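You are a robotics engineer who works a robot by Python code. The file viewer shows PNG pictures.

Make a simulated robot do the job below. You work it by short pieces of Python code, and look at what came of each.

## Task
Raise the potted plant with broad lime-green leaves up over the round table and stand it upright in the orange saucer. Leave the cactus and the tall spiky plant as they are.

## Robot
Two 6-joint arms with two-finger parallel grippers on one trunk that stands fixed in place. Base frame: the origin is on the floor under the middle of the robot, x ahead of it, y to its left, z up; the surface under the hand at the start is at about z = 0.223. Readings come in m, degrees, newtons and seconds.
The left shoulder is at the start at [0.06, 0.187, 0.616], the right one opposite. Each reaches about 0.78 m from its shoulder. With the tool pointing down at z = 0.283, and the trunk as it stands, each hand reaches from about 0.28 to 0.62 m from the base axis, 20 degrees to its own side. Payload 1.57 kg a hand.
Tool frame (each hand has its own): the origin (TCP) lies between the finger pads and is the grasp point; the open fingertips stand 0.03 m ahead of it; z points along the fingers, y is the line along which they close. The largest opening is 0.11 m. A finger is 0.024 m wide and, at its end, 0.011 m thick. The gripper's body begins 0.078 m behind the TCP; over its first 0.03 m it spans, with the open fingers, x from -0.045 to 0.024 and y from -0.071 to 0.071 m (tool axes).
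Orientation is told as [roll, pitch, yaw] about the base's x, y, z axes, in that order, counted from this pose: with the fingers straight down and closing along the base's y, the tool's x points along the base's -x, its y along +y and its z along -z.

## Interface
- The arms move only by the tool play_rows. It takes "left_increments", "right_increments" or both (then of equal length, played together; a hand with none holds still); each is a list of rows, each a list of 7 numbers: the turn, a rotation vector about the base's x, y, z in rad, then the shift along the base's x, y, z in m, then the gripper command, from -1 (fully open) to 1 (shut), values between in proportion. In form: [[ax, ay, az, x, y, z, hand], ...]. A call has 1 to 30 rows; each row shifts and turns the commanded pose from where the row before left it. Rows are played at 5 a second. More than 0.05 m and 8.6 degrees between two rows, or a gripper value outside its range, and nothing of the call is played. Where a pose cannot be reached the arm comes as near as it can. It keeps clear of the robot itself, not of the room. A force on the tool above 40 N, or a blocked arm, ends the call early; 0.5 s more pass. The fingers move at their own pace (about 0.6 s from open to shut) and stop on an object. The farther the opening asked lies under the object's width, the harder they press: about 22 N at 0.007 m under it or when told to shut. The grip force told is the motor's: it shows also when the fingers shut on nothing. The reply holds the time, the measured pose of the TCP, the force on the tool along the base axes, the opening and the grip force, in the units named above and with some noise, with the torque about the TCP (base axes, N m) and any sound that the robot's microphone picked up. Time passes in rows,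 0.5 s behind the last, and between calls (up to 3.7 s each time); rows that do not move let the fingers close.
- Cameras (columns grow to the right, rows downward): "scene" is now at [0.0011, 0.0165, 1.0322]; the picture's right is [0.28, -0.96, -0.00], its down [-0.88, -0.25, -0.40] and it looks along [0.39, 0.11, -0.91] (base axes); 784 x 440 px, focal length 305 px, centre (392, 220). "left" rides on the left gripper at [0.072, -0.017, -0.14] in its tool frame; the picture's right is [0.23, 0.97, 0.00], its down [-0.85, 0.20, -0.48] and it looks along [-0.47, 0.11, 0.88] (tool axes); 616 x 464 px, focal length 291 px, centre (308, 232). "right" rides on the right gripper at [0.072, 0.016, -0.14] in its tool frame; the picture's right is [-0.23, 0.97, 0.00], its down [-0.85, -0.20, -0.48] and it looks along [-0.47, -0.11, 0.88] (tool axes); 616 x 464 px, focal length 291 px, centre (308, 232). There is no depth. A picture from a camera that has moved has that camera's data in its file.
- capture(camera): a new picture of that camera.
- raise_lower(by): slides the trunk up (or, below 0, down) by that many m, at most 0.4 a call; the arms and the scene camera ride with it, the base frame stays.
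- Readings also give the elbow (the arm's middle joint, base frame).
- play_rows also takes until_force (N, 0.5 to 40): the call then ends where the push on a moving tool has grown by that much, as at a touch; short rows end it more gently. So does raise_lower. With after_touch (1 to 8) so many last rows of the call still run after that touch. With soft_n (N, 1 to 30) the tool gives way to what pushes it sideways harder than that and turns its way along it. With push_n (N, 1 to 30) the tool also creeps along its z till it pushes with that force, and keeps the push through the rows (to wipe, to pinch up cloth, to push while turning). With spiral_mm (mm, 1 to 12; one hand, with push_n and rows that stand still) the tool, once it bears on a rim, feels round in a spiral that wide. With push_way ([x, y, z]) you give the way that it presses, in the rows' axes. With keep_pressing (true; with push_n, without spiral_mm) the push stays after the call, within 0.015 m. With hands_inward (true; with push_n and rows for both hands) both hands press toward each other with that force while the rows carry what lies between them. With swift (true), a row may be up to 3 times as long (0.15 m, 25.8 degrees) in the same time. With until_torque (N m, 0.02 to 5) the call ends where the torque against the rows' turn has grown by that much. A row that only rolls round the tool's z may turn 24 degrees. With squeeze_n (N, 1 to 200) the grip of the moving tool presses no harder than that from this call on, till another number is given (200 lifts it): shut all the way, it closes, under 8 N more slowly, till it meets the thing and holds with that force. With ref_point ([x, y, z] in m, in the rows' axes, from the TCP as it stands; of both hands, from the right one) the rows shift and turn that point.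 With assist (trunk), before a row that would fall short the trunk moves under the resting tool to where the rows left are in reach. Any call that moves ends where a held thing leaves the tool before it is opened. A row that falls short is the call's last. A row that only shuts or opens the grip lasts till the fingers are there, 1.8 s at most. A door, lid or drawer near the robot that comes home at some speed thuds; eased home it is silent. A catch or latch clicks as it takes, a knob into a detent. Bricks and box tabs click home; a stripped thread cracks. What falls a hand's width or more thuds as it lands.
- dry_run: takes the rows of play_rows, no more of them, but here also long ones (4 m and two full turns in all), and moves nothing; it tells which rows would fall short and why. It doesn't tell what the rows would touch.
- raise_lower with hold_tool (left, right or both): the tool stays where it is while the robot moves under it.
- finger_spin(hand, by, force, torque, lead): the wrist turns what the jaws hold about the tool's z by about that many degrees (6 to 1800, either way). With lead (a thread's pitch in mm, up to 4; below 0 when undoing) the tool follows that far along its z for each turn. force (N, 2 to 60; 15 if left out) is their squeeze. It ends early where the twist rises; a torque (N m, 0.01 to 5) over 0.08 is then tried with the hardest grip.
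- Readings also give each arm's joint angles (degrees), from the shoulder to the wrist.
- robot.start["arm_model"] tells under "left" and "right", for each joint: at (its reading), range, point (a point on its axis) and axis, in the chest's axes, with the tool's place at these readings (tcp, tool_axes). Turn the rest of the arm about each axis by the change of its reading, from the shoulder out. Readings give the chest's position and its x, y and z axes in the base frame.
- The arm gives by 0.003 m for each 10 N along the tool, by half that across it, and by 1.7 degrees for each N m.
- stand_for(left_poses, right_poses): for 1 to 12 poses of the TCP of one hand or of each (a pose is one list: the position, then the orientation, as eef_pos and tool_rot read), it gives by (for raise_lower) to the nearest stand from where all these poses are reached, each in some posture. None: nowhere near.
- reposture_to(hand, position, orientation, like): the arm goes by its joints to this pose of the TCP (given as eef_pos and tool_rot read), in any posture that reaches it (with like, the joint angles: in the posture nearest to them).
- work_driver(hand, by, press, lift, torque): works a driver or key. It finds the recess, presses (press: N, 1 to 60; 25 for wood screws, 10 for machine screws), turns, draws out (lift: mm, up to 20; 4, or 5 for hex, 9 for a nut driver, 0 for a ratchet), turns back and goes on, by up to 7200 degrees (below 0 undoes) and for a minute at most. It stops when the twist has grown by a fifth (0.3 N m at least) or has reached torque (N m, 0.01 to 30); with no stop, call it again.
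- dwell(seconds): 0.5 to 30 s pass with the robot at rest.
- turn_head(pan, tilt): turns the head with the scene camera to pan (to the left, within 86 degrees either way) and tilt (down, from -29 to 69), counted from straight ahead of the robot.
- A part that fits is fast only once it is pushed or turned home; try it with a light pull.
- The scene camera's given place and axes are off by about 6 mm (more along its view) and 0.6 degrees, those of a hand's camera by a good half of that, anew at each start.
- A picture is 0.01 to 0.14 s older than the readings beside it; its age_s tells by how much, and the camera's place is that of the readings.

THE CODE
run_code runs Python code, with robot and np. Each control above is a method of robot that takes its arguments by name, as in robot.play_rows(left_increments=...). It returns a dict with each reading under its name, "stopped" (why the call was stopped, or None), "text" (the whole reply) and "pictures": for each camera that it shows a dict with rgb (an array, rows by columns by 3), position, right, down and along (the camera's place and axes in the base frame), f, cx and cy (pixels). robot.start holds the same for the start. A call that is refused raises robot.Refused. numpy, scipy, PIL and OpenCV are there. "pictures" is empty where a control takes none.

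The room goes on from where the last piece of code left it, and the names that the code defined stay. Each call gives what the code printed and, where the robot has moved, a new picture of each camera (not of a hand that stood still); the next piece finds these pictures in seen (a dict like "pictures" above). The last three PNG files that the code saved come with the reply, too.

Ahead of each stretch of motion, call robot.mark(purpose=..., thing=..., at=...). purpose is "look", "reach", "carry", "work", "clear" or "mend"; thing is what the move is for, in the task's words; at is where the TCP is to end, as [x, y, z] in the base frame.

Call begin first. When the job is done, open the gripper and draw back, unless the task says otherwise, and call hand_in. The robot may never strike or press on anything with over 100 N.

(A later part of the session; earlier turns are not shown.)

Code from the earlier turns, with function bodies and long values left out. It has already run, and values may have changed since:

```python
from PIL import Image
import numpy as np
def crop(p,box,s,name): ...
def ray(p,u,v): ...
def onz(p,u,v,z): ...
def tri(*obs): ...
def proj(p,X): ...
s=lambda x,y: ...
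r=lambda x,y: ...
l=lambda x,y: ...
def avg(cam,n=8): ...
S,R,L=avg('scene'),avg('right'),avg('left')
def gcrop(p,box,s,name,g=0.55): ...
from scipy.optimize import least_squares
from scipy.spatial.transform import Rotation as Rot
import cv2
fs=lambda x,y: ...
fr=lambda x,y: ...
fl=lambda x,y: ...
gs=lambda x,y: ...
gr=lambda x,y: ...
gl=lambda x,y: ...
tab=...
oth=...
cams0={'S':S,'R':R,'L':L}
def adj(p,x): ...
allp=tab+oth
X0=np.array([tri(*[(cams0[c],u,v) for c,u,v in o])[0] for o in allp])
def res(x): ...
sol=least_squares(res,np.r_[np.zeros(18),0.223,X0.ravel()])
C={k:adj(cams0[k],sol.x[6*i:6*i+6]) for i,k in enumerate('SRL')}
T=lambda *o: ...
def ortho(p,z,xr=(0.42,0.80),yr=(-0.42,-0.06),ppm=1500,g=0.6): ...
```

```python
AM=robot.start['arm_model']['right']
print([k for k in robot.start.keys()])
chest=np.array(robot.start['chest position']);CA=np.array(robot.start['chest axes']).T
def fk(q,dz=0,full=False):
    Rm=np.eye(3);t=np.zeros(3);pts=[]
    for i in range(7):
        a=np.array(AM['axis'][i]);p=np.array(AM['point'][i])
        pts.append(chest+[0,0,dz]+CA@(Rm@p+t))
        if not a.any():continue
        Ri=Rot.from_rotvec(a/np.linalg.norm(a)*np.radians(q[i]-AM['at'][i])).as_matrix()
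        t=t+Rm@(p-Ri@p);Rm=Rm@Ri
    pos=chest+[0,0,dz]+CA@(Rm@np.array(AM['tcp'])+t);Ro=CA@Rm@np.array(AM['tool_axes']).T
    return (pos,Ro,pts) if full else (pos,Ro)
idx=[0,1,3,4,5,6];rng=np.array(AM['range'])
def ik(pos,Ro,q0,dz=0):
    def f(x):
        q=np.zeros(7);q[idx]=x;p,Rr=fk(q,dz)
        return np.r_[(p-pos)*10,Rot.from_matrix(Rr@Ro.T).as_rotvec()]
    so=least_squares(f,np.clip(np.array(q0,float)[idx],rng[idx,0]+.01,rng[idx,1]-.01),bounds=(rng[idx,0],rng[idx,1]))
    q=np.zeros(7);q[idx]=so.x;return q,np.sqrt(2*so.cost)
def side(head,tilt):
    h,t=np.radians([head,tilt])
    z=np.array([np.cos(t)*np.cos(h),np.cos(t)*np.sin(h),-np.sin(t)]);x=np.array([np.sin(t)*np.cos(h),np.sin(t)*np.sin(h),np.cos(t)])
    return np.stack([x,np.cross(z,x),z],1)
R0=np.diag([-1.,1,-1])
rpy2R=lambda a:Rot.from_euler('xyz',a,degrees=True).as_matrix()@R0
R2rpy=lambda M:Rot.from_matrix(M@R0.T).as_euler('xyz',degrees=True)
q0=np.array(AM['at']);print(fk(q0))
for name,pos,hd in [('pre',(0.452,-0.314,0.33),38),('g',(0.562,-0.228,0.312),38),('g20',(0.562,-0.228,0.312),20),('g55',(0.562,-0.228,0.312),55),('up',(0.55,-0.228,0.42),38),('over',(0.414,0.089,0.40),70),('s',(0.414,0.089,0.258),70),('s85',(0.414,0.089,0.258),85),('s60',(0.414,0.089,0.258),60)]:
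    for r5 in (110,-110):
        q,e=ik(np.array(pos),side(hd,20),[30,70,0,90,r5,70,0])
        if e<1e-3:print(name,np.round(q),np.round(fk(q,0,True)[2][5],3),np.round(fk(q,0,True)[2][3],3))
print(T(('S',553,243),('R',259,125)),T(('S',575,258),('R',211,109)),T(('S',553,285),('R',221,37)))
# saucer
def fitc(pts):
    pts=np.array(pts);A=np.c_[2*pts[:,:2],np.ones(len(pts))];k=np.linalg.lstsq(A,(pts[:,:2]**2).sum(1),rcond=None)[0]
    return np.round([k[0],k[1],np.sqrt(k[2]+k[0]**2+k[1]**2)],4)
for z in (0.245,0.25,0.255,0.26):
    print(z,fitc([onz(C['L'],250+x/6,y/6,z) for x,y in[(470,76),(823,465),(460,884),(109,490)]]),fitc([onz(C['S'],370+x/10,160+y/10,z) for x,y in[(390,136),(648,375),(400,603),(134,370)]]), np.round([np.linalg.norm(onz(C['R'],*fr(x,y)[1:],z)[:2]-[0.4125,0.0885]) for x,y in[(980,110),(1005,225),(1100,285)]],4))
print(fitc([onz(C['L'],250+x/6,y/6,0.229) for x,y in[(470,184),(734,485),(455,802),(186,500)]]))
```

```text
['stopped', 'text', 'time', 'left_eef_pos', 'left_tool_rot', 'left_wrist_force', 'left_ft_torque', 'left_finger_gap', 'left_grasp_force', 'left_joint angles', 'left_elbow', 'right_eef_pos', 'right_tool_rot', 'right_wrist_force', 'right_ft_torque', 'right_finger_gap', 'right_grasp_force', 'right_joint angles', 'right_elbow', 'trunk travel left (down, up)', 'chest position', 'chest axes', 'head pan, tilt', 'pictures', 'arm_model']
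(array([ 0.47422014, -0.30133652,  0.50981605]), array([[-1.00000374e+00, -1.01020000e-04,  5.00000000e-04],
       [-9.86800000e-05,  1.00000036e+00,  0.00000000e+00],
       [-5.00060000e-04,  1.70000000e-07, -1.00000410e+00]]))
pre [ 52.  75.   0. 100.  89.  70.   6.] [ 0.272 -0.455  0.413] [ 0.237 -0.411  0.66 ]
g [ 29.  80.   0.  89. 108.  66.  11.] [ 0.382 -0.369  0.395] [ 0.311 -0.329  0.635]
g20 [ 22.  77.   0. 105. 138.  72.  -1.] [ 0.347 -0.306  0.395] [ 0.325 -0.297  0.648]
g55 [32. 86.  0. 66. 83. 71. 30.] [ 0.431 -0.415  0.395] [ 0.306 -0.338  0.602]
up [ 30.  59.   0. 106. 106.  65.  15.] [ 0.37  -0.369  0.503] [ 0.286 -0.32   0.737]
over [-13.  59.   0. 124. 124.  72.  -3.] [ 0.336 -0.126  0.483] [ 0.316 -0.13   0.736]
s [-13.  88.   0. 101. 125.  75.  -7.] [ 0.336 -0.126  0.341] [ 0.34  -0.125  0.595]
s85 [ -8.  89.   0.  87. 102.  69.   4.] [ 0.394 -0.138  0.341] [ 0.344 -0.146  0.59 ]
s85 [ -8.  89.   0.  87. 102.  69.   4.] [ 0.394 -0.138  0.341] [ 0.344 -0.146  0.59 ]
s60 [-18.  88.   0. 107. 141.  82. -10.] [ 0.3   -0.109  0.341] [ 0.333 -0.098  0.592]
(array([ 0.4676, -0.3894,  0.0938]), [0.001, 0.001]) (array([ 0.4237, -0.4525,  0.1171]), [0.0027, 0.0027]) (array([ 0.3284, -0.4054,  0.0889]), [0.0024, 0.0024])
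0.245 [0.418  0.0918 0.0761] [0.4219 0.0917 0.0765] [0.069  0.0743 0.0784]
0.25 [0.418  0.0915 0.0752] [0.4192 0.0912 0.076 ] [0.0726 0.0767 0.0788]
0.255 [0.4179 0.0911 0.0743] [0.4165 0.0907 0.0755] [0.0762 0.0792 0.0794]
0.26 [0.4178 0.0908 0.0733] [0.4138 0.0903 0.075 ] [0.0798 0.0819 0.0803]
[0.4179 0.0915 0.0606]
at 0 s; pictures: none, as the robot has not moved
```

```python
cur_p=np.array(robot.start['right_eef_pos']);cur_R=rpy2R(robot.start['right_tool_rot'])
pre=np.array([0.447,-0.318,0.335]);Rpre=side(38,20)
qpre,e=ik(pre,Rpre,[50,75,0,100,90,70,0]);print(qpre,e)
def ease(n,a=0.2):
    t=(np.arange(n)+0.5)/n;v=np.minimum(1,np.minimum(t,1-t)/a);c=np.cumsum(v);return c/c[-1]
def rows_from(poses,p,Rm,g):
    rows=[]
    for i,(pp,RR) in enumerate(poses):
        gi=g[i] if hasattr(g,'__len__') else g
        rows.append([*Rot.from_matrix(RR@Rm.T).as_rotvec(),*(pp-p),gi]);p,Rm=pp,RR
    return np.array(rows).tolist()
poses=[];q=q0
for u in ease(25):
    p,Rr=fk(q0+(qpre-q0)*u);Rr=Rot.from_matrix(Rr).as_matrix()
    pp=cur_p+(pre-cur_p)*np.array([u,u,u**1.3])
    poses.append((pp,Rr));q,e=ik(pp,Rr,q)
    tips=[pp+Rr@[0,sg*0.066,0.03] for sg in(1,-1)]
    print(np.round(p,3),np.round(pp,3),np.round(q),round(e,4),np.round(tips,3).tolist())
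rows=rows_from(poses,cur_p,cur_R,-1)
print(np.degrees(np.linalg.norm(np.array(rows)[:,:3],axis=1)).max())
print(robot.dry_run(right_increments=rows)['text'])
```

```text
[ 52.69088961  73.67345684   0.         100.93225504  87.35572336
  70.15597026   5.73465513] 7.480183096813215e-13
[ 0.473 -0.301  0.508] [ 0.475 -0.302  0.507] [ 16.  35.   0.  81.   0.  64. -15.] 0.0 [[0.475, -0.236, 0.478], [0.474, -0.368, 0.477]]
[ 0.471 -0.299  0.502] [ 0.474 -0.303  0.506] [ 16.  36.   0.  80.   2.  65. -15.] 0.0 [[0.476, -0.236, 0.478], [0.472, -0.367, 0.474]]
[ 0.466 -0.296  0.494] [ 0.474 -0.303  0.504] [ 18.  37.   0.  78.   4.  67. -15.] 0.0 [[0.478, -0.235, 0.479], [0.468, -0.366, 0.47]]
[ 0.46  -0.292  0.482] [ 0.473 -0.303  0.501] [ 19.  39.   0.  76.   7.  70. -14.] 0.0 [[0.481, -0.235, 0.479], [0.462, -0.364, 0.463]]
[ 0.453 -0.287  0.469] [ 0.471 -0.304  0.496] [ 21.  42.   0.  73.  10.  73. -12.] 0.0 [[0.484, -0.235, 0.479], [0.455, -0.361, 0.454]]
[ 0.446 -0.28   0.455] [ 0.47  -0.305  0.49 ] [ 24.  45.   0.  70.  14.  77. -10.] 0.0 [[0.489, -0.236, 0.477], [0.447, -0.357, 0.444]]
[ 0.44  -0.274  0.444] [ 0.469 -0.306  0.483] [26. 47.  0. 68. 18. 79. -8.] 0.0 [[0.494, -0.238, 0.475], [0.439, -0.351, 0.435]]
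[ 0.436 -0.268  0.433] [ 0.467 -0.307  0.475] [28. 50.  0. 67. 21. 81. -5.] 0.0 [[0.499, -0.241, 0.472], [0.432, -0.345, 0.425]]
[ 0.433 -0.263  0.424] [ 0.466 -0.307  0.467] [30. 52.  0. 66. 25. 82. -3.] 0.0 [[0.504, -0.245, 0.467], [0.425, -0.338, 0.416]]
[ 0.431 -0.258  0.416] [ 0.464 -0.308  0.459] [33. 54.  0. 66. 29. 83. -0.] 0.0 [[0.508, -0.25, 0.462], [0.419, -0.331, 0.407]]
[ 0.43  -0.254  0.409] [ 0.463 -0.309  0.451] [35. 56.  0. 67. 33. 83.  2.] 0.0 [[0.513, -0.256, 0.456], [0.414, -0.323, 0.399]]
[ 0.43  -0.252  0.403] [ 0.462 -0.31   0.442] [37. 58.  0. 68. 36. 82.  4.] 0.0 [[0.517, -0.263, 0.449], [0.41, -0.315, 0.391]]
[ 0.431 -0.251  0.397] [ 0.46  -0.31   0.433] [39. 60.  0. 70. 40. 81.  6.] 0.0 [[0.52, -0.271, 0.441], [0.407, -0.307, 0.384]]
[ 0.433 -0.251  0.391] [ 0.459 -0.311  0.423] [41. 61.  0. 73. 44. 80.  7.] 0.0 [[0.523, -0.279, 0.433], [0.405, -0.298, 0.377]]
[ 0.435 -0.253  0.386] [ 0.457 -0.312  0.414] [43. 62.  0. 75. 48. 79.  8.] 0.0 [[0.525, -0.287, 0.423], [0.404, -0.29, 0.37]]
[ 0.438 -0.257  0.381] [ 0.456 -0.313  0.404] [45. 64.  0. 79. 52. 77.  9.] 0.0 [[0.526, -0.296, 0.412], [0.404, -0.282, 0.364]]
[ 0.441 -0.262  0.375] [ 0.455 -0.314  0.394] [46. 65.  0. 82. 57. 76. 10.] 0.0 [[0.526, -0.305, 0.401], [0.405, -0.275, 0.357]]
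[ 0.444 -0.269  0.37 ] [ 0.453 -0.314  0.384] [48. 67.  0. 85. 62. 74. 10.] 0.0 [[0.526, -0.314, 0.388], [0.408, -0.268, 0.351]]
[ 0.446 -0.277  0.363] [ 0.452 -0.315  0.373] [49. 68.  0. 89. 67. 73.  9.] 0.0 [[0.524, -0.324, 0.375], [0.411, -0.262, 0.346]]
[ 0.448 -0.287  0.356] [ 0.45  -0.316  0.362] [51. 69.  0. 92. 72. 71.  9.] 0.0 [[0.521, -0.332, 0.362], [0.415, -0.257, 0.34]]
[ 0.448 -0.298  0.349] [ 0.449 -0.317  0.353] [51. 71.  0. 95. 77. 71.  8.] 0.0 [[0.518, -0.34, 0.349], [0.419, -0.253, 0.335]]
[ 0.448 -0.306  0.343] [ 0.448 -0.317  0.345] [52. 72.  0. 98. 82. 70.  7.] 0.0 [[0.515, -0.346, 0.338], [0.423, -0.251, 0.33]]
[ 0.448 -0.313  0.339] [ 0.448 -0.318  0.339] [ 52.  73.   0. 100.  85.  70.   6.] 0.0 [[0.512, -0.35, 0.331], [0.426, -0.25, 0.327]]
[ 0.447 -0.317  0.336] [ 0.447 -0.318  0.336] [ 53.  73.   0. 101.  87.  70.   6.] 0.0 [[0.51, -0.352, 0.326], [0.428, -0.249, 0.325]]
[ 0.447 -0.318  0.335] [ 0.447 -0.318  0.335] [ 53.  74.   0. 101.  87.  70.   6.] 0.0 [[0.51, -0.353, 0.325], [0.429, -0.249, 0.325]]
7.6635818794829
every row is in reach
at 0 s; pictures: scene
```

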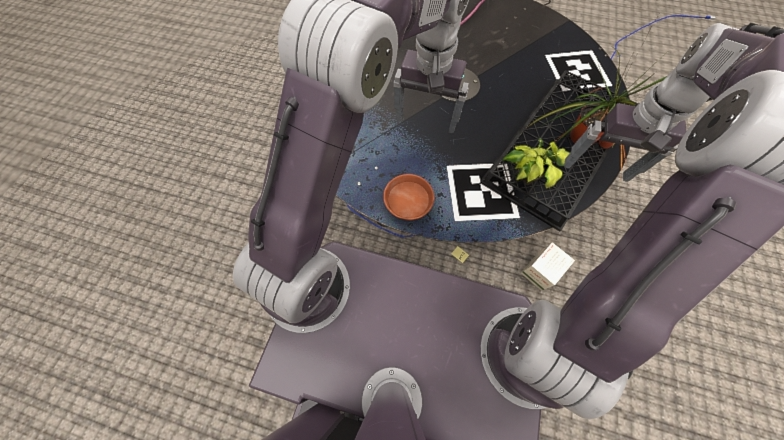

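```python
print('dry leaf',T(('S',621.5,170),('R',222,279)))
print('dry leaf2',T(gs(515,487),gl(170,835)))
print('spiky base',onz(C['S'],*gs(650,460)[1:],0.283),'cactus',onz(C['S'],*gs(815,500)[1:],0.283))
poses=[];q=q0
for u in ease(25):
    p,Rr=fk(q0+(qpre-q0)*u);Rr=Rot.from_matrix(Rr).as_matrix()
    pp=cur_p+(pre-cur_p)*np.array([u,u,u**1.2])+np.array([-0.022,0.015,0])*np.sin(np.pi*u)
    poses.append((pp,Rr));q,e=ik(pp,Rr,q)
    tips=[pp+Rr@[0,sg*0.066,0.03] for sg in(1,)]
    print(np.round(pp,3),np.round(q),round(e,4),np.round(tips,3).tolist(),np.round(pp-0.243*Rr[:,2],3))
rows=rows_from(poses,cur_p,cur_R,-1)
print(robot.dry_run(right_increments=rows)['text'])
```

```text
dry leaf (array([ 0.6364, -0.4664,  0.3071]), [0.0006, 0.0006])
dry leaf2 (array([ 0.7   , -0.2872,  0.2834]), [0.0072, 0.0072])
spiky base [ 0.74664097 -0.35627632  0.283     ] cactus [ 0.74409846 -0.4373437   0.283     ]
[ 0.474 -0.302  0.507] [ 16.  35.   0.  82.   0.  64. -15.] 0.0 [[0.475, -0.236, 0.478]] [ 0.475 -0.304  0.75 ]
[ 0.473 -0.302  0.506] [ 16.  35.   0.  81.   2.  65. -15.] 0.0 [[0.475, -0.235, 0.478]] [ 0.476 -0.309  0.749]
[ 0.471 -0.301  0.503] [ 17.  37.   0.  80.   4.  67. -15.] 0.0 [[0.475, -0.233, 0.478]] [ 0.478 -0.319  0.745]
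[ 0.467 -0.3    0.499] [ 19.  38.   0.  78.   7.  69. -14.] 0.0 [[0.475, -0.231, 0.478]] [ 0.479 -0.332  0.74 ]
[ 0.463 -0.298  0.493] [ 21.  40.   0.  77.  10.  71. -12.] 0.0 [[0.476, -0.229, 0.476]] [ 0.479 -0.348  0.73 ]
[ 0.459 -0.297  0.486] [ 23.  42.   0.  76.  14.  73. -11.] 0.0 [[0.477, -0.228, 0.474]] [ 0.477 -0.367  0.718]
[ 0.454 -0.296  0.479] [26. 44.  0. 76. 18. 75. -9.] 0.0 [[0.479, -0.228, 0.471]] [ 0.473 -0.385  0.704]
[ 0.45  -0.295  0.471] [28. 46.  0. 76. 22. 76. -7.] 0.0 [[0.482, -0.23, 0.467]] [ 0.467 -0.403  0.688]
[ 0.447 -0.295  0.463] [30. 48.  0. 76. 26. 77. -5.] 0.0 [[0.485, -0.233, 0.463]] [ 0.459 -0.42   0.671]
[ 0.444 -0.294  0.454] [32. 50.  0. 77. 29. 77. -3.] 0.0 [[0.488, -0.237, 0.457]] [ 0.449 -0.435  0.652]
[ 0.442 -0.294  0.446] [35. 52.  0. 78. 33. 77. -2.] 0.0 [[0.491, -0.242, 0.451]] [ 0.438 -0.449  0.633]
[ 0.44  -0.295  0.437] [37. 53.  0. 80. 37. 77. -0.] 0.0 [[0.495, -0.248, 0.444]] [ 0.425 -0.462  0.613]
[ 0.438 -0.296  0.428] [39. 55.  0. 81. 41. 76.  1.] 0.0 [[0.498, -0.256, 0.436]] [ 0.411 -0.472  0.592]
[ 0.437 -0.297  0.419] [41. 57.  0. 83. 45. 76.  2.] 0.0 [[0.502, -0.264, 0.428]] [ 0.396 -0.481  0.571]
[ 0.437 -0.298  0.409] [43. 59.  0. 85. 49. 75.  4.] 0.0 [[0.505, -0.273, 0.418]] [ 0.38  -0.487  0.551]
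[ 0.437 -0.3    0.4  ] [45. 61.  0. 87. 53. 74.  5.] 0.0 [[0.507, -0.283, 0.408]] [ 0.364 -0.491  0.53 ]
[ 0.438 -0.302  0.39 ] [47. 63.  0. 89. 58. 73.  5.] 0.0 [[0.51, -0.294, 0.397]] [ 0.347 -0.493  0.511]
[ 0.439 -0.305  0.38 ] [48. 65.  0. 91. 62. 72.  6.] 0.0 [[0.511, -0.305, 0.385]] [ 0.331 -0.492  0.491]
[ 0.44  -0.307  0.371] [50. 67.  0. 93. 67. 72.  6.] 0.0 [[0.512, -0.316, 0.373]] [ 0.315 -0.489  0.473]
[ 0.442 -0.31   0.361] [51. 69.  0. 95. 73. 71.  6.] 0.0 [[0.513, -0.327, 0.36]] [ 0.3   -0.483  0.456]
[ 0.444 -0.313  0.351] [52. 71.  0. 97. 78. 70.  6.] 0.0 [[0.512, -0.336, 0.347]] [ 0.287 -0.476  0.441]
[ 0.445 -0.315  0.344] [52. 72.  0. 99. 82. 70.  6.] 0.0 [[0.511, -0.344, 0.338]] [ 0.278 -0.469  0.431]
[ 0.446 -0.317  0.339] [ 53.  73.   0. 100.  85.  70.   6.] 0.0 [[0.511, -0.349, 0.331]] [ 0.272 -0.463  0.424]
[ 0.447 -0.318  0.336] [ 53.  73.   0. 101.  87.  70.   6.] 0.0 [[0.51, -0.352, 0.326]] [ 0.268 -0.46   0.419]
[ 0.447 -0.318  0.335] [ 53.  74.   0. 101.  87.  70.   6.] 0.0 [[0.51, -0.353, 0.325]] [ 0.267 -0.459  0.418]
every row is in reach
at 0 s; pictures: scene
```

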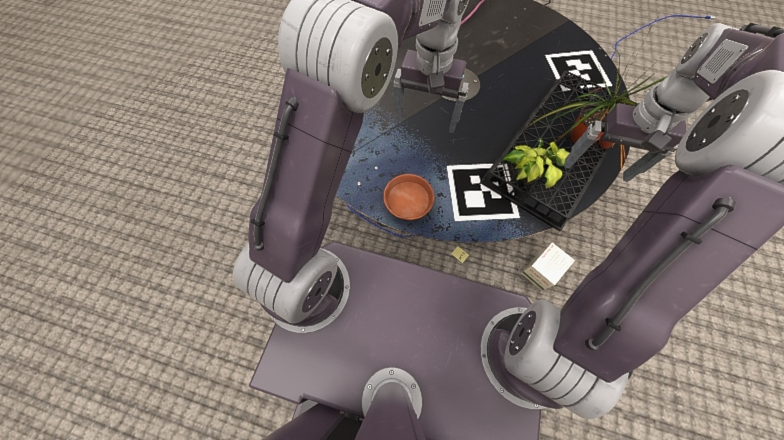

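```python
robot.mark(purpose="reach",thing="potted plant with broad lime-green leaves",at=pre.tolist())
r1=robot.play_rows(right_increments=rows);print(r1['text'])
cur_p,cur_R=poses[-1]
```

```text
time: 5.9
left_eef_pos: [0.4842, 0.0807, 0.5228]
left_tool_rot: [0.1, 0.1, 0.0]
left_wrist_force: [0.0, 0.1, 0.0]
left_ft_torque: [0.01, -0.02, 0.0]
left_finger_gap: 0.1098
left_grasp_force: 0.0
left_joint angles: [-14.1, 34.9, 0.0, 77.2, 0.0, 67.9, 14.1]
left_elbow: [0.2436, 0.1417, 0.8309]
right_eef_pos: [0.4453, -0.3169, 0.3359]
right_tool_rot: [0.1, 69.8, -142.0]
right_wrist_force: [0.2, 0.7, -0.8]
right_ft_torque: [0.03, -0.02, -0.01]
right_finger_gap: 0.11
right_grasp_force: 0.0
right_joint angles: [52.7, 72.8, 0.0, 102.1, 87.5, 70.0, 5.3]
right_elbow: [0.2316, -0.4102, 0.6682]
right joints allow a turn about the tool's z of: [160.0, -170.0]
trunk travel left (down, up): [-0.144, 0.846]
chest position: [0.0015, -0.0011, 0.6166]
chest axes: [[1.0, 0.0, -0.0013], [0.0, 1.0, 0.0012], [0.0013, -0.0012, 1.0]]
head pan, tilt: [16.1, 66.0]
at 6 s; pictures: scene, right
```

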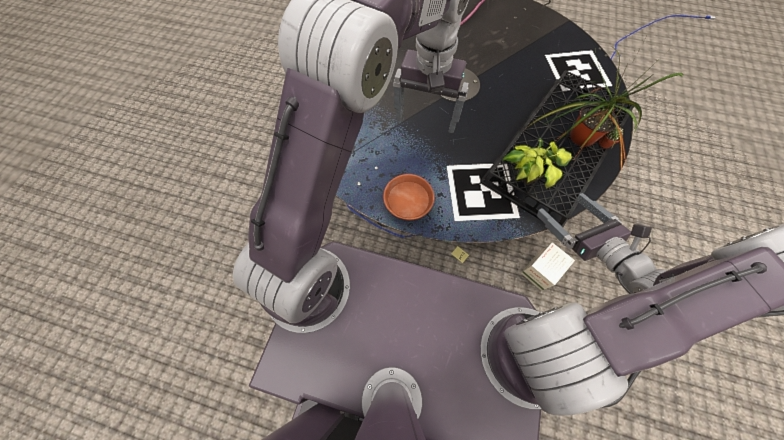

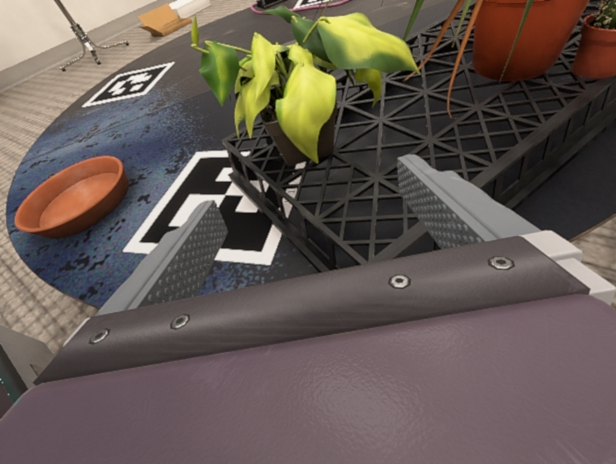

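```python
R2=avg('right');S2=avg('scene')
print({a:np.round(b,4).tolist() for a,b in R2.items() if a not in('rgb','f32')})
gcrop(R2,(180,0,430,190),5,'a.png',0.55)
gcrop(R2,(245,85,355,180),10,'b.png',0.45)
gcrop(S2,(490,125,590,205),10,'c.png',0.55)
```

```text
{'position': [0.3719, -0.3953, 0.4524], 'right': [0.538, -0.8158, -0.2123], 'down': [-0.7085, -0.3011, -0.6382], 'along': [0.4567, 0.4938, -0.74], 'f': 290.7, 'cx': 308.0, 'cy': 232.0, 'age_s': 0.047}
at 6 s; pictures: a.png, b.png, c.png
```

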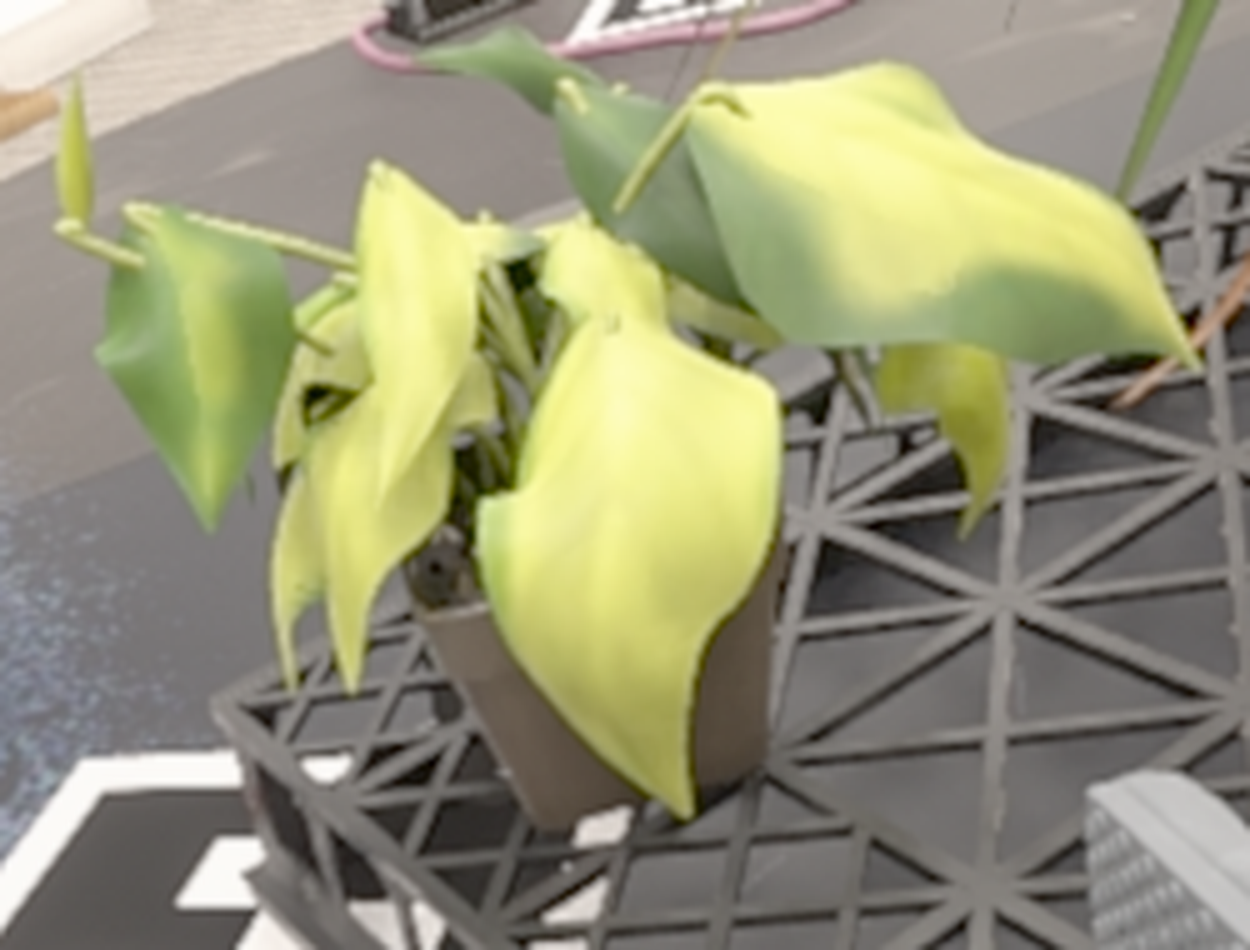

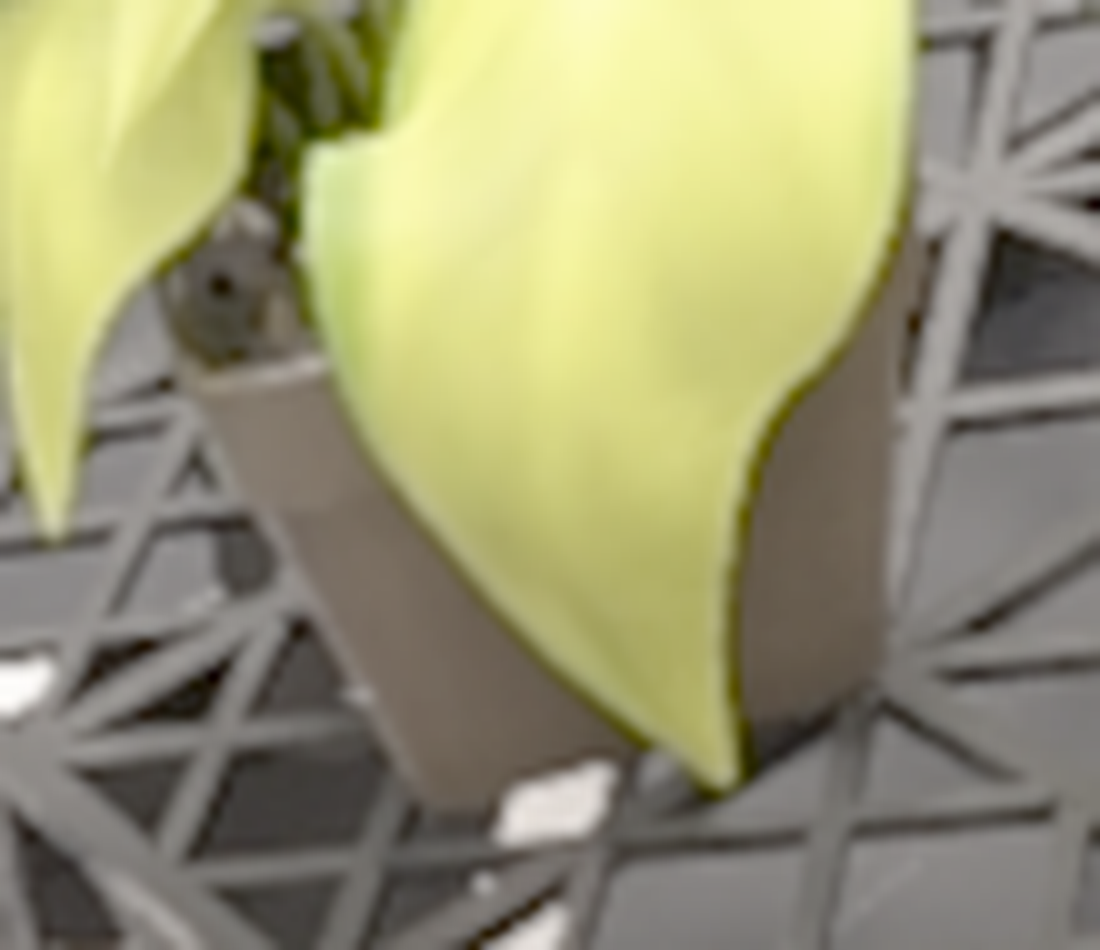

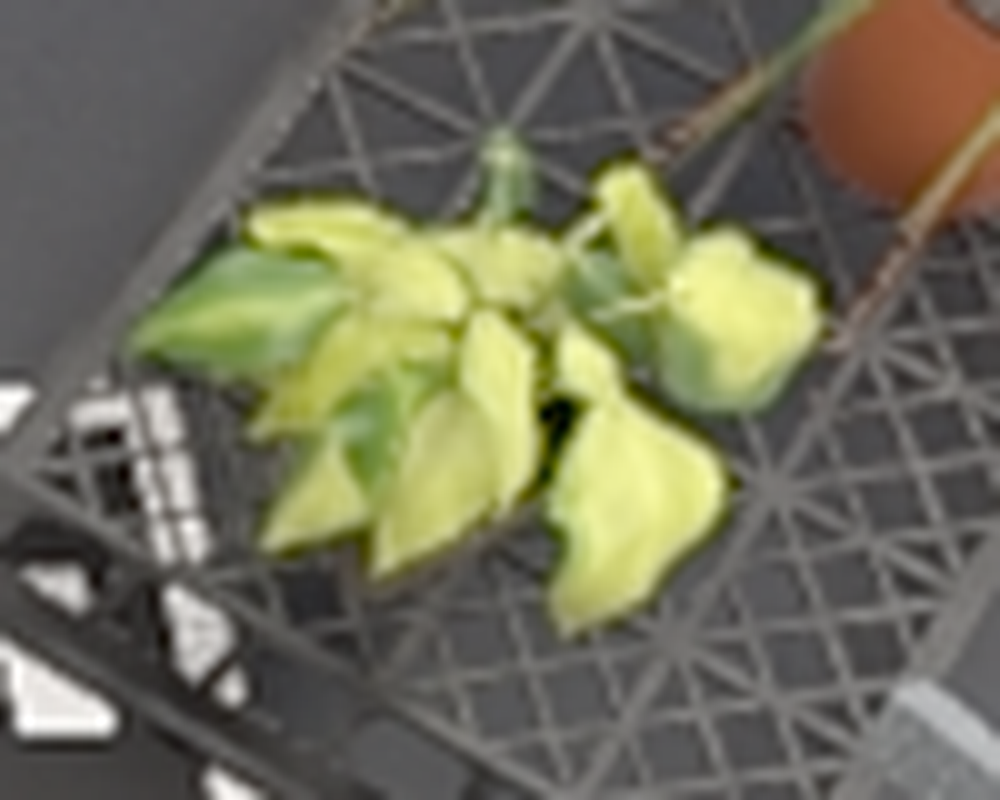

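```python
gcrop(R2,(110,120,430,290),4,'a.png',0.6)
```

```text
at 6 s; pictures: a.png
```

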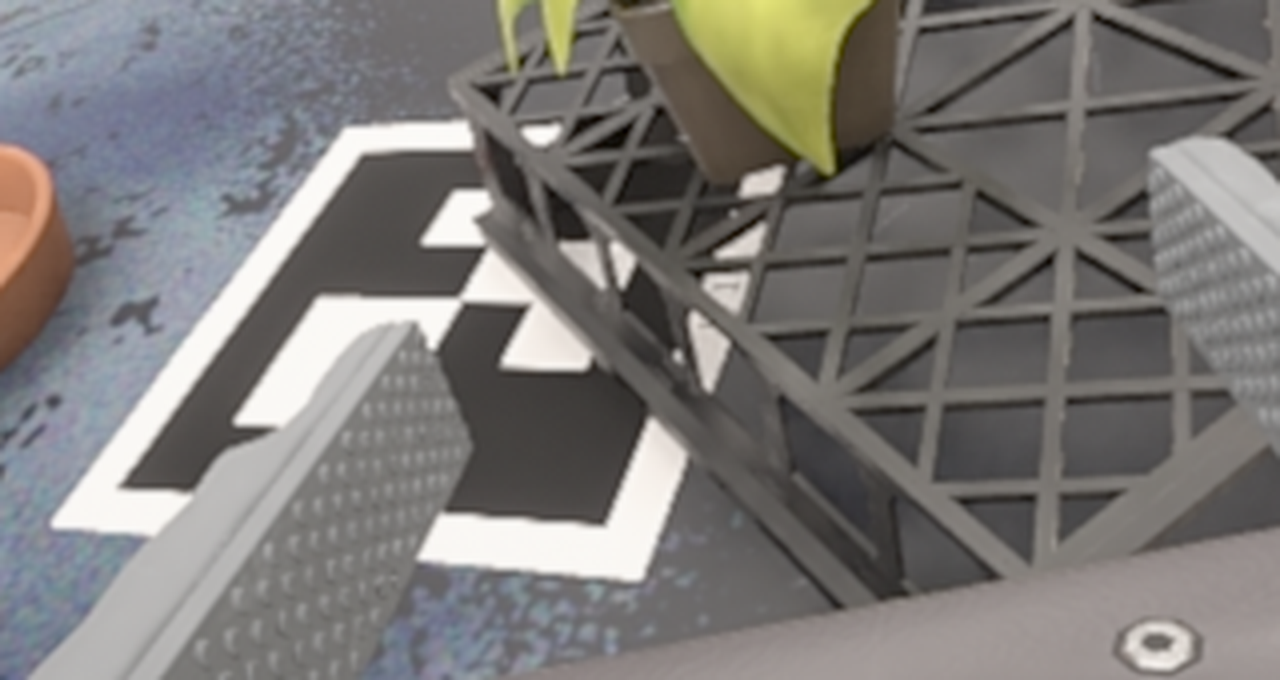

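```python
f2=lambda x,y:('R2',110+x/4,120+y/4)
g2=lambda x,y:('R2',180+x/5,y/5)
h2=lambda x,y:('R2',245+x/10,85+y/10)
hs=lambda x,y:('S',490+x/10,125+y/10)
add={0:f2(49,526),1:f2(644,582),2:f2(344,127),3:f2(118,487),4:f2(606,525),5:f2(359,155),6:f2(232,425),8:f2(315,296),9:f2(461,300)}
tab2=[o+([add[i]] if i in add else []) for i,o in enumerate(tab)]
lat=[[gs(528,780),gr(362,422),f2(1066,234)],[gs(583,688),gr(330,637),g2(1005,600)],[gs(120,660),gr(1120,268),gl(742,465),f2(447,80)],[gr(402,180),f2(826,398)]]
oth2=oth[:2]+[[hs(262,552),gl(346,312),g2(293,692)],[hs(372,580),gl(175,255),gr(772,262),g2(352,697)],[hs(130,345),gl(568,565),g2(210,535)],[gr(408,765),g2(1200,370)]]
allp=tab2+lat+oth2
cams0={'S':S,'R':R,'L':L,'R2':R2}
def adjc(p,x):
    M=np.stack([p['right'],p['down'],p['along']],1);return adj(p,np.r_[M@x[:3],M@x[3:6]])
def mk(x):
    return {'S':adjc(S,x[:6]),'R':adjc(R,x[6:12]),'L':adjc(L,x[12:18]),'R2':adjc(R2,x[6:12]+x[18:24])}
X0=np.array([tri(*[(cams0[c],u,v) for c,u,v in o])[0] for o in allp])
def res(x):
    C=mk(x);X=x[25:].reshape(-1,3);r=[]
    for j,o in enumerate(allp):
        for c,u,v in o:r+=list((proj(C[c],X[j])-[u,v])/(0.5 if j<len(tab) else 0.8))
        if j<len(tab):r.append((X[j,2]-x[24])/0.0003)
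    r.append((x[24]-0.2235)/0.002)
    for i,sc in enumerate((1,.55,.55,0.2)):
        r+=list(x[6*i:6*i+3]/(0.004*sc))+list(x[6*i+3:6*i+6]/(0.007*sc))
    return np.array(r)
sol=least_squares(res,np.r_[np.zeros(24),0.223,X0.ravel()])
print(np.round(sol.x[:24].reshape(4,6),4),sol.x[24],sol.cost);print(np.round(sol.x[25:].reshape(-1,3),4)[10:])
C=mk(sol.x)
print('big tip',T(hs(565,638),g2(688,820)))
print('big right',T(hs(728,485),g2(775,390),gr(462,465)))
print('big left',T(hs(550,515),g2(480,500)))
print('big top',T(hs(612,400),g2(612,325),gr(632,528)))
print('far low tip',T(g2(963,540),hs(660,285)))
print('top',T(g2(740,110),gr(625,688),hs(675,292)))
print('rim corner',T(h2(195,388),gr(712,342)))
O=lambda o,z:np.round(onz(C[o[0]],o[1],o[2],z),4)
for z in(0.281,0.284):print(O(h2(430,815),z),O(h2(885,685),z),O(gl(427,470),z),O(gl(335,370),z),O(gr(680,315),z),O(hs(365,598),z),O(hs(530,520),z))
```

```text
[[-0.0043 -0.0001 -0.006   0.0008 -0.002  -0.008 ]
 [ 0.0016  0.0006  0.0024 -0.0131  0.003   0.0009]
 [ 0.0023 -0.0008 -0.0005  0.0019 -0.0005 -0.0014]
 [-0.0004 -0.0001 -0.0022 -0.0002  0.0005  0.0008]] 0.2241373134905622 294.4061018517566
[[ 0.5444 -0.3097  0.2841]
 [ 0.5674 -0.3114  0.3278]
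 [ 0.5471 -0.1134  0.2846]
 [ 0.4856 -0.286   0.2837]
 [ 0.5005  0.2202  0.2266]
 [ 0.4306  0.2535  0.2269]
 [ 0.521  -0.1838  0.3162]
 [ 0.5127 -0.2099  0.3256]
 [ 0.5605 -0.132   0.325 ]
 [ 0.6187 -0.3156  0.336 ]]
big tip (array([ 0.5226, -0.269 ,  0.3053]), [0.0015, 0.0015])
big right (array([ 0.5325, -0.2845,  0.3671]), [0.0047, 0.0067, 0.007])
big left (array([ 0.5235, -0.2426,  0.356 ]), [0.0023, 0.0023])
big top (array([ 0.5503, -0.2511,  0.3687]), [0.0025, 0.0029, 0.0035])
far low tip (array([ 0.6312, -0.2753,  0.308 ]), [0.012, 0.012])
top (array([ 0.5782, -0.259 ,  0.3846]), [0.0041, 0.0027, 0.0034])
rim corner (array([ 0.5217, -0.2257,  0.3377]), [0.0003, 0.0003])
[ 0.5373 -0.2201  0.281 ] [ 0.569  -0.2541  0.281 ] [ 0.5669 -0.1938  0.281 ] [ 0.5459 -0.2132  0.281 ] [ 0.5337 -0.2221  0.281 ] [ 0.5351 -0.2219  0.281 ] [ 0.575  -0.2647  0.281 ]
[ 0.5344 -0.2232  0.284 ] [ 0.5656 -0.2566  0.284 ] [ 0.5657 -0.1917  0.284 ] [ 0.5448 -0.211   0.284 ] [ 0.5327 -0.2226  0.284 ] [ 0.5329 -0.2209  0.284 ] [ 0.5727 -0.2636  0.284 ]
at 6 s; pictures: none, as the robot has not moved
```

```python
lat[1][2]=g2(1245,708)
allp=tab2+lat+oth2
X0=np.array([tri(*[(cams0[c],u,v) for c,u,v in o])[0] for o in allp])
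sol=least_squares(res,np.r_[np.zeros(24),0.223,X0.ravel()])
print(np.round(sol.x[:24].reshape(4,6),4),sol.x[24],sol.cost);print(np.round(sol.x[25:].reshape(-1,3),4)[10:])
C=mk(sol.x)
print('big tip',T(hs(565,638),g2(688,820)))
print('big right',T(hs(728,485),g2(775,390),gr(462,465)))
print('big left',T(hs(550,515),g2(480,500)))
print('big top',T(hs(612,400),g2(612,325),gr(632,528)))
print('top',T(g2(740,110),gr(625,688),hs(675,292)))
print('rim corner',T(h2(195,388),gr(712,342)))
for z in(0.281,0.284):print(O(h2(430,815),z),O(h2(885,685),z),O(gl(427,470),z),O(gl(335,370),z),O(gr(680,315),z),O(hs(365,598),z),O(hs(530,520),z))
print('rim',O(h2(920,230),0.338),O(h2(325,365),0.338),O(h2(160,290),0.338),O(gr(580,560),0.338),O(gr(620,580),0.338),O(gr(655,398),0.338))
print([O(g2(963,540),z) for z in(0.30,0.31,0.32,0.33)])
def potpts(cx,cy,yaw,wb,wt,z0,h):
    a=np.radians(yaw);u=np.array([np.cos(a),np.sin(a),0]);v=np.array([-np.sin(a),np.cos(a),0])
    sg=[(1,1),(1,-1),(-1,-1),(-1,1)]
    return np.array([[np.array([cx,cy,z])+w/2*(i*u+j*v) for i,j in sg] for w,z in((wb,z0),(wt,z0+h))])
def over(p,box,sc,pp,extra=[]):
    im=np.array(gcrop(p,box,sc,'t.jpg',0.5))
    f=lambda X:tuple(((proj(p,X)-box[:2])*sc).astype(int).tolist())
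    for k in range(4):
        for a,b in((pp[0,k],pp[0,k-1]),(pp[1,k],pp[1,k-1]),(pp[0,k],pp[1,k])):cv2.line(im,f(a),f(b),(255,0,0),1)
    for X in extra:cv2.circle(im,f(X),3,(0,0,255),-1)
    return im
pp=potpts(0.5665,-0.223,42,0.046,0.062,0.283,0.055)
Image.fromarray(np.hstack([over(C['R2'],(245,70,355,180),5,pp),over(C['R'],(330,150,440,260),5,pp),over(C['L'],(0,100,110,210),5,pp)])).save('a.png')
```

```text
[[-0.0034  0.0003 -0.0035  0.0006 -0.0008 -0.0075]
 [-0.0011  0.0027  0.003  -0.0075  0.0052  0.0011]
 [ 0.0009 -0.0023  0.0002  0.0018 -0.0023 -0.0005]
 [-0.0001  0.     -0.0003 -0.0005  0.0007  0.0008]] 0.22511808792581875 61.865814830814394
[[ 0.5416 -0.3096  0.2852]
 [ 0.6024 -0.332   0.2845]
 [ 0.5457 -0.1149  0.285 ]
 [ 0.4832 -0.2866  0.2855]
 [ 0.5     0.2175  0.2264]
 [ 0.4304  0.2508  0.2266]
 [ 0.519  -0.1846  0.3165]
 [ 0.5111 -0.2109  0.3257]
 [ 0.5585 -0.1331  0.3251]
 [ 0.6166 -0.315   0.3354]]
big tip (array([ 0.5199, -0.2692,  0.3064]), [0.0007, 0.0007])
big right (array([ 0.5312, -0.2851,  0.367 ]), [0.0047, 0.0044, 0.0058])
big left (array([ 0.5212, -0.2429,  0.3562]), [0.0012, 0.0012])
big top (array([ 0.549 , -0.2519,  0.3685]), [0.0025, 0.0011, 0.0029])
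top (array([ 0.5768, -0.2597,  0.3843]), [0.0022, 0.0027, 0.0031])
rim corner (array([ 0.5203, -0.2267,  0.3376]), [0.0013, 0.0013])
[ 0.5352 -0.2197  0.281 ] [ 0.5666 -0.2534  0.281 ] [ 0.5656 -0.1954  0.281 ] [ 0.5446 -0.2147  0.281 ] [ 0.5334 -0.2238  0.281 ] [ 0.5342 -0.223   0.281 ] [ 0.5741 -0.2658  0.281 ]
[ 0.5323 -0.2228  0.284 ] [ 0.5631 -0.2559  0.284 ] [ 0.5644 -0.1933  0.284 ] [ 0.5435 -0.2125  0.284 ] [ 0.5323 -0.2243  0.284 ] [ 0.5321 -0.2221  0.284 ] [ 0.5718 -0.2647  0.284 ]
rim [ 0.5515 -0.2747  0.338 ] [ 0.5238 -0.2362  0.338 ] [ 0.5304 -0.2133  0.338 ] [ 0.5674 -0.2636  0.338 ] [ 0.5748 -0.2551  0.338 ] [ 0.5313 -0.2413  0.338 ]
[array([ 0.6202, -0.2703,  0.3   ]), array([ 0.6034, -0.2786,  0.31  ]), array([ 0.5866, -0.2869,  0.32  ]), array([ 0.5699, -0.2952,  0.33  ])]
at 6 s; pictures: a.png
```

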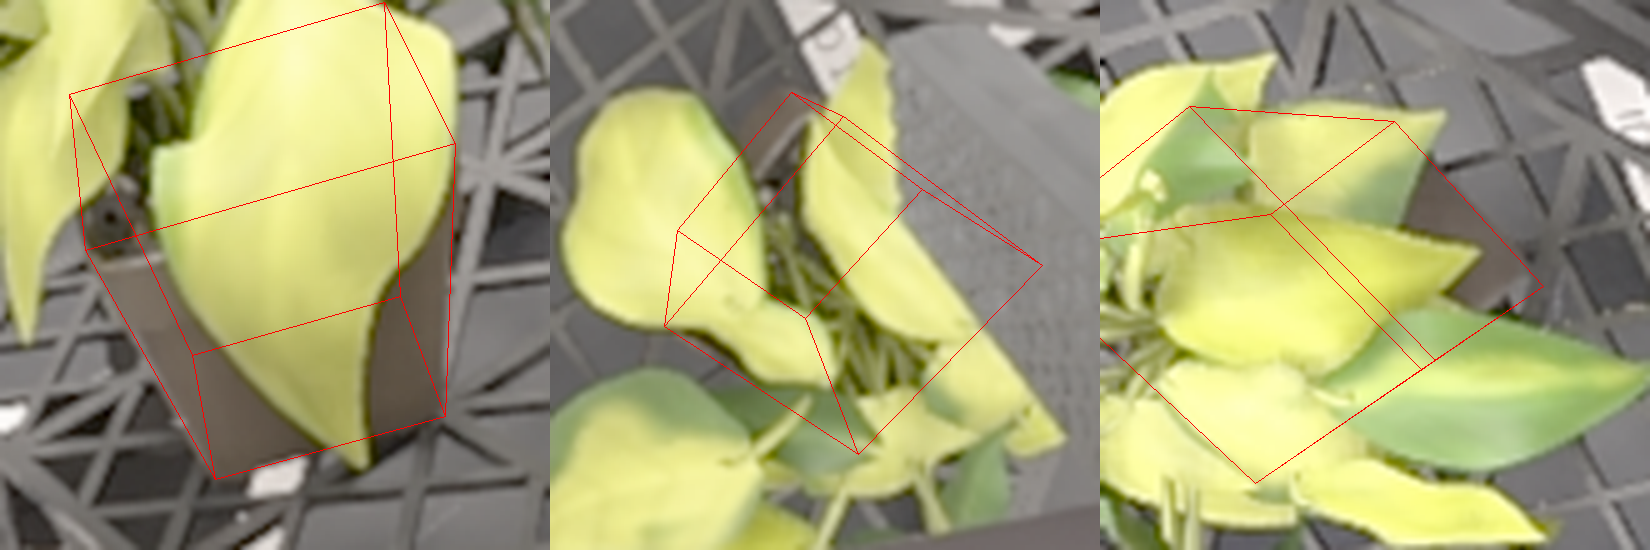

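```python
rr=res(sol.x);k=0
for j,o in enumerate(allp):
    print(j,[(c,np.round(rr[k+2*i:k+2*i+2],1).tolist()) for i,(c,u,v) in enumerate(o)]);k+=2*len(o)+(j<len(tab))
c=robot.capture(camera='right');print(c['text'])
p=np.array(r1['right_eef_pos']);Rm=rpy2R(r1['right_tool_rot'])
print(fk(r1['right_joint angles'])[0])
box=(130,130,520,300);sc=3.5
im=np.array(gcrop(R2,box,sc,'t.jpg',0.7))
for cam,col in((R2,(255,0,0)),(C['R2'],(0,0,255))):
    f=lambda X:tuple(((proj(cam,p+Rm@np.array(X))-box[:2])*sc).astype(int).tolist())
    for sg in(1,-1):
        pts=[(0.012,sg*.055,-0.03),(0.012,sg*.055,0.03),(-0.012,sg*.055,0.03),(-0.012,sg*.055,-0.03)]
        for a,b in zip(pts,pts[1:]):cv2.line(im,f(a),f(b),col,1)
        cv2.line(im,f(pts[1]),f((0.012,sg*.066,0.03)),col,1);cv2.line(im,f((0.012,sg*.066,-0.03)),f((0.012,sg*.066,0.03)),col,1)
Image.fromarray(im).save('a.png')
gcrop(S2,(520,180,670,300),7,'b.png',0.7)
```

```text
0 [('S', [-0.0, -0.6]), ('R', [0.0, -0.1]), ('L', [-0.2, -0.0]), ('R2', [-0.1, -0.0])]
1 [('S', [0.6, 0.5]), ('R', [0.3, 0.6]), ('L', [-0.6, -0.2]), ('R2', [-0.7, -0.4])]
2 [('S', [0.1, -0.8]), ('R', [0.3, 0.1]), ('L', [0.0, -0.0]), ('R2', [0.3, 0.9])]
3 [('S', [-0.9, 0.6]), ('R', [-0.3, 0.3]), ('L', [0.1, 0.1]), ('R2', [0.0, 0.1])]
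4 [('S', [0.7, 0.5]), ('R', [0.5, 0.1]), ('L', [-1.0, 0.3]), ('R2', [-0.8, -0.4])]
5 [('S', [-0.7, -0.8]), ('R', [-0.4, -1.0]), ('L', [0.2, -0.2]), ('R2', [0.8, -0.7])]
6 [('S', [-0.3, -0.2]), ('R', [-0.3, 0.1]), ('L', [0.2, 0.1]), ('R2', [-0.0, 0.3])]
7 [('S', [-0.2, -0.4]), ('R', [0.2, -0.1]), ('L', [-0.4, 0.0])]
8 [('S', [-0.2, 0.2]), ('R', [-0.2, -0.5]), ('L', [0.7, 0.9]), ('R2', [0.9, 1.3])]
9 [('S', [-0.0, 0.0]), ('R', [-0.1, 0.3]), ('L', [-0.2, 0.9]), ('R2', [-0.7, 1.0])]
10 [('S', [0.5, -0.7]), ('R', [-0.0, 0.2]), ('R2', [-0.2, 0.3])]
11 [('S', [0.7, -0.9]), ('R', [0.4, -0.6]), ('R2', [0.2, 0.1])]
12 [('S', [-0.2, 1.9]), ('R', [0.5, 0.4]), ('L', [-0.8, 1.3]), ('R2', [-0.5, 0.9])]
13 [('R', [-0.1, 0.2]), ('R2', [-0.1, 0.1])]
14 [('S', [0.3, 0.2]), ('L', [0.2, 0.1])]
15 [('S', [0.2, 0.1]), ('L', [0.1, 0.1])]
16 [('S', [0.9, -1.1]), ('L', [-0.2, 0.7]), ('R2', [-0.6, 0.9])]
17 [('S', [0.6, -0.8]), ('L', [0.5, -0.4]), ('R', [-0.8, 0.8]), ('R2', [-0.7, 0.1])]
18 [('S', [-2.1, 2.5]), ('L', [2.3, -4.6]), ('R2', [3.3, -4.7])]
19 [('R', [0.2, -0.2]), ('R2', [0.2, -0.1])]
taken
[ 0.445712   -0.31672712  0.33847578]
at 6 s; pictures: a.png, b.png
```

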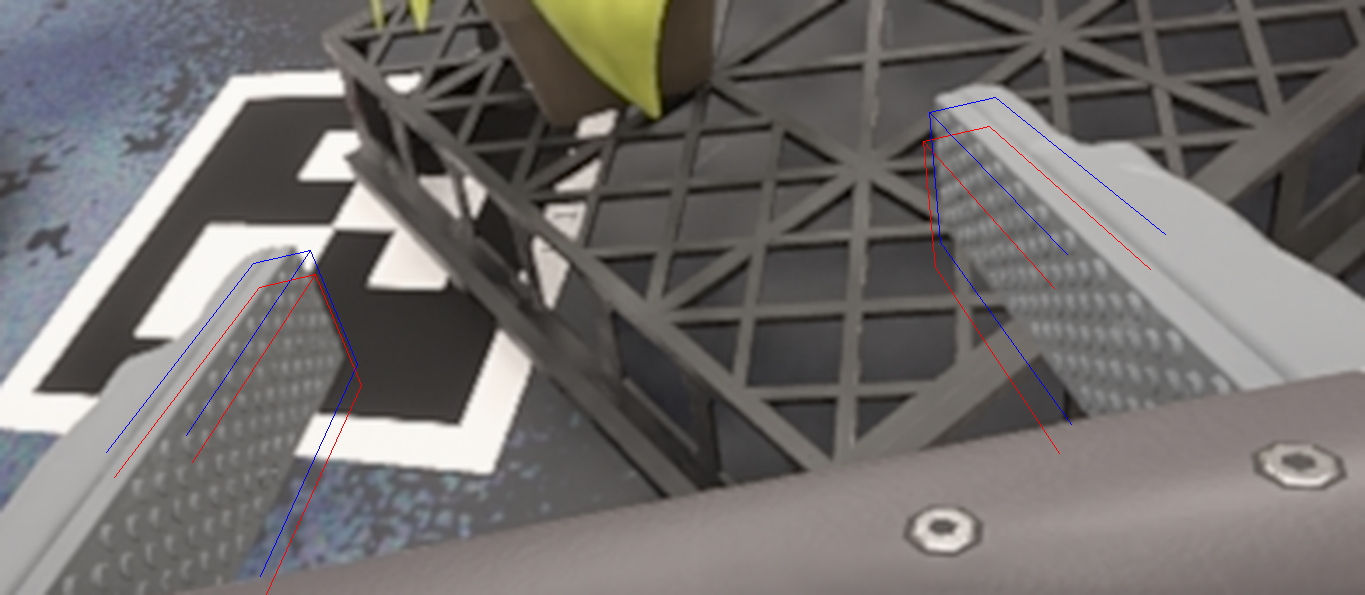

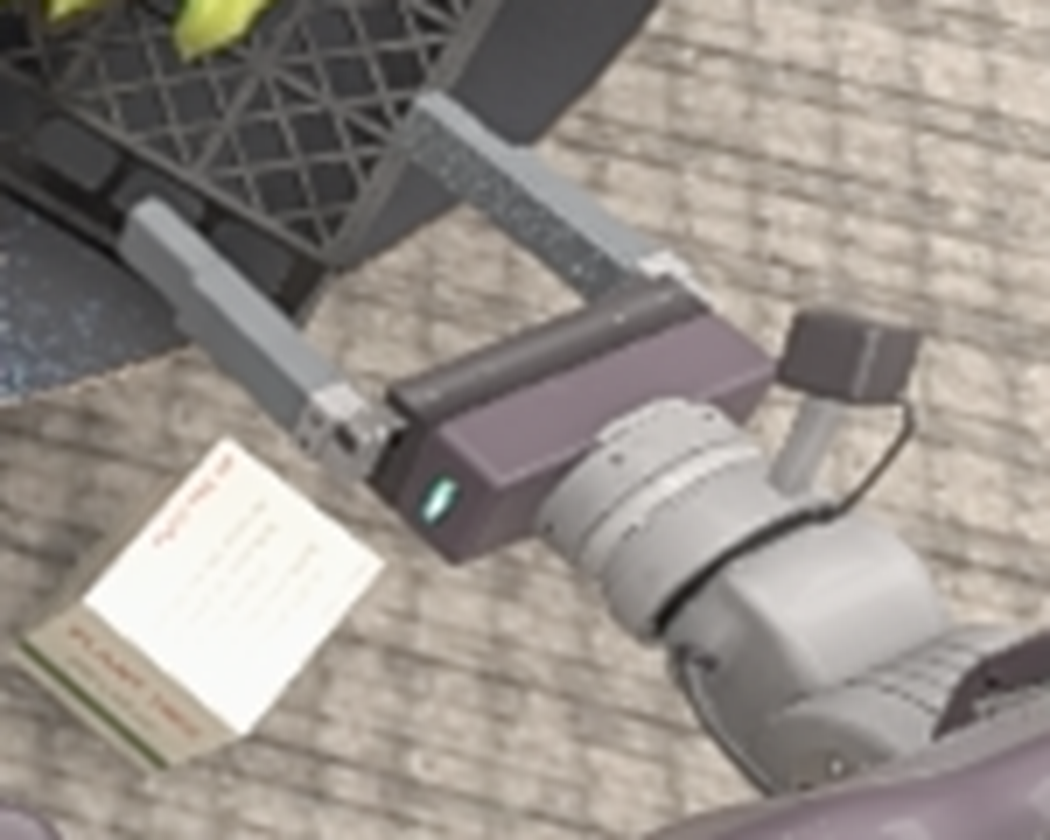

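```python
allp=[o for j,o in enumerate(tab2+lat+oth2) if j!=18]
X0=np.array([tri(*[(cams0[c],u,v) for c,u,v in o])[0] for o in allp])
sol=least_squares(res,np.r_[np.zeros(24),0.223,X0.ravel()])
print(np.round(sol.x[:24].reshape(4,6),4),sol.x[24],sol.cost);print(np.round(sol.x[25:].reshape(-1,3),4)[10:])
C=mk(sol.x);zl=sol.x[25:].reshape(-1,3)[10:14,2].mean()
cs=[O(h2(430,815),zl),O(h2(885,685),zl),O(gl(427,470),zl)];print(zl,cs,(cs[1]+cs[2])/2)
print(np.degrees(np.arctan2(*(cs[2]-cs[0])[1::-1])),np.degrees(np.arctan2(*(cs[1]-cs[0])[1::-1]))+90)
print('rim corner',T(h2(195,388),gr(712,342)),'green',T(g2(210,535),hs(372,500),gl(112,270)),'big tip',T(hs(565,638),g2(688,820)))
for z in (0.245,0.25,0.255):
    print(z,fitc([onz(C['L'],250+x/6,y/6,z) for x,y in[(470,76),(823,465),(460,884),(109,490)]]),fitc([onz(C['S'],370+x/10,160+y/10,z) for x,y in[(390,136),(648,375),(400,603),(134,370)]]))
box=(0,140,150,250);sc=7
im=np.array(gcrop(R2,box,sc,'t.jpg',0.7))
for z,rad,col in((0.252,0.0745,(0,0,255)),(0.229,0.06,(0,255,0))):
    for a in np.linspace(0,6.28,80):
        cv2.circle(im,tuple(((proj(C['R2'],[0.418+rad*np.cos(a),0.091+rad*np.sin(a),z])-box[:2])*sc).astype(int).tolist()),2,col,-1)
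Image.fromarray(im).save('a.png')
```

```text
[[-0.0025 -0.0001 -0.0045  0.0005 -0.0015 -0.0067]
 [-0.0011  0.0028  0.0039 -0.0071  0.0054  0.0006]
 [ 0.0001 -0.0013 -0.0005  0.0027 -0.0013  0.0001]
 [-0.0002  0.0001 -0.0002 -0.0004  0.0006  0.0003]] 0.22510100928011273 23.056173604780543
[[ 0.5413 -0.3095  0.2854]
 [ 0.6019 -0.3318  0.2846]
 [ 0.5458 -0.1153  0.2849]
 [ 0.4832 -0.2866  0.2854]
 [ 0.5003  0.2173  0.2273]
 [ 0.4306  0.2507  0.2277]
 [ 0.5189 -0.1851  0.3165]
 [ 0.5111 -0.2114  0.3257]
 [ 0.6164 -0.3147  0.335 ]]
0.28507459056504475 [array([ 0.5308, -0.2241,  0.2851]), array([ 0.5614, -0.2569,  0.2851]), array([ 0.5645, -0.1933,  0.2851])] [ 0.56295 -0.2251   0.2851 ]
42.42564445227136 43.01261579819852
rim corner (array([ 0.5203, -0.2268,  0.3372]), [0.0015, 0.0015]) green (array([ 0.509 , -0.1984,  0.3562]), [0.0022, 0.0022, 0.0011]) big tip (array([ 0.5195, -0.2695,  0.3069]), [0.0003, 0.0003])
0.245 [0.4193 0.0918 0.0762] [0.4232 0.0915 0.0766]
0.25 [0.4192 0.0915 0.0752] [0.4206 0.0911 0.0761]
0.255 [0.4191 0.0911 0.0743] [0.4179 0.0906 0.0757]
at 6 s; pictures: a.png
```

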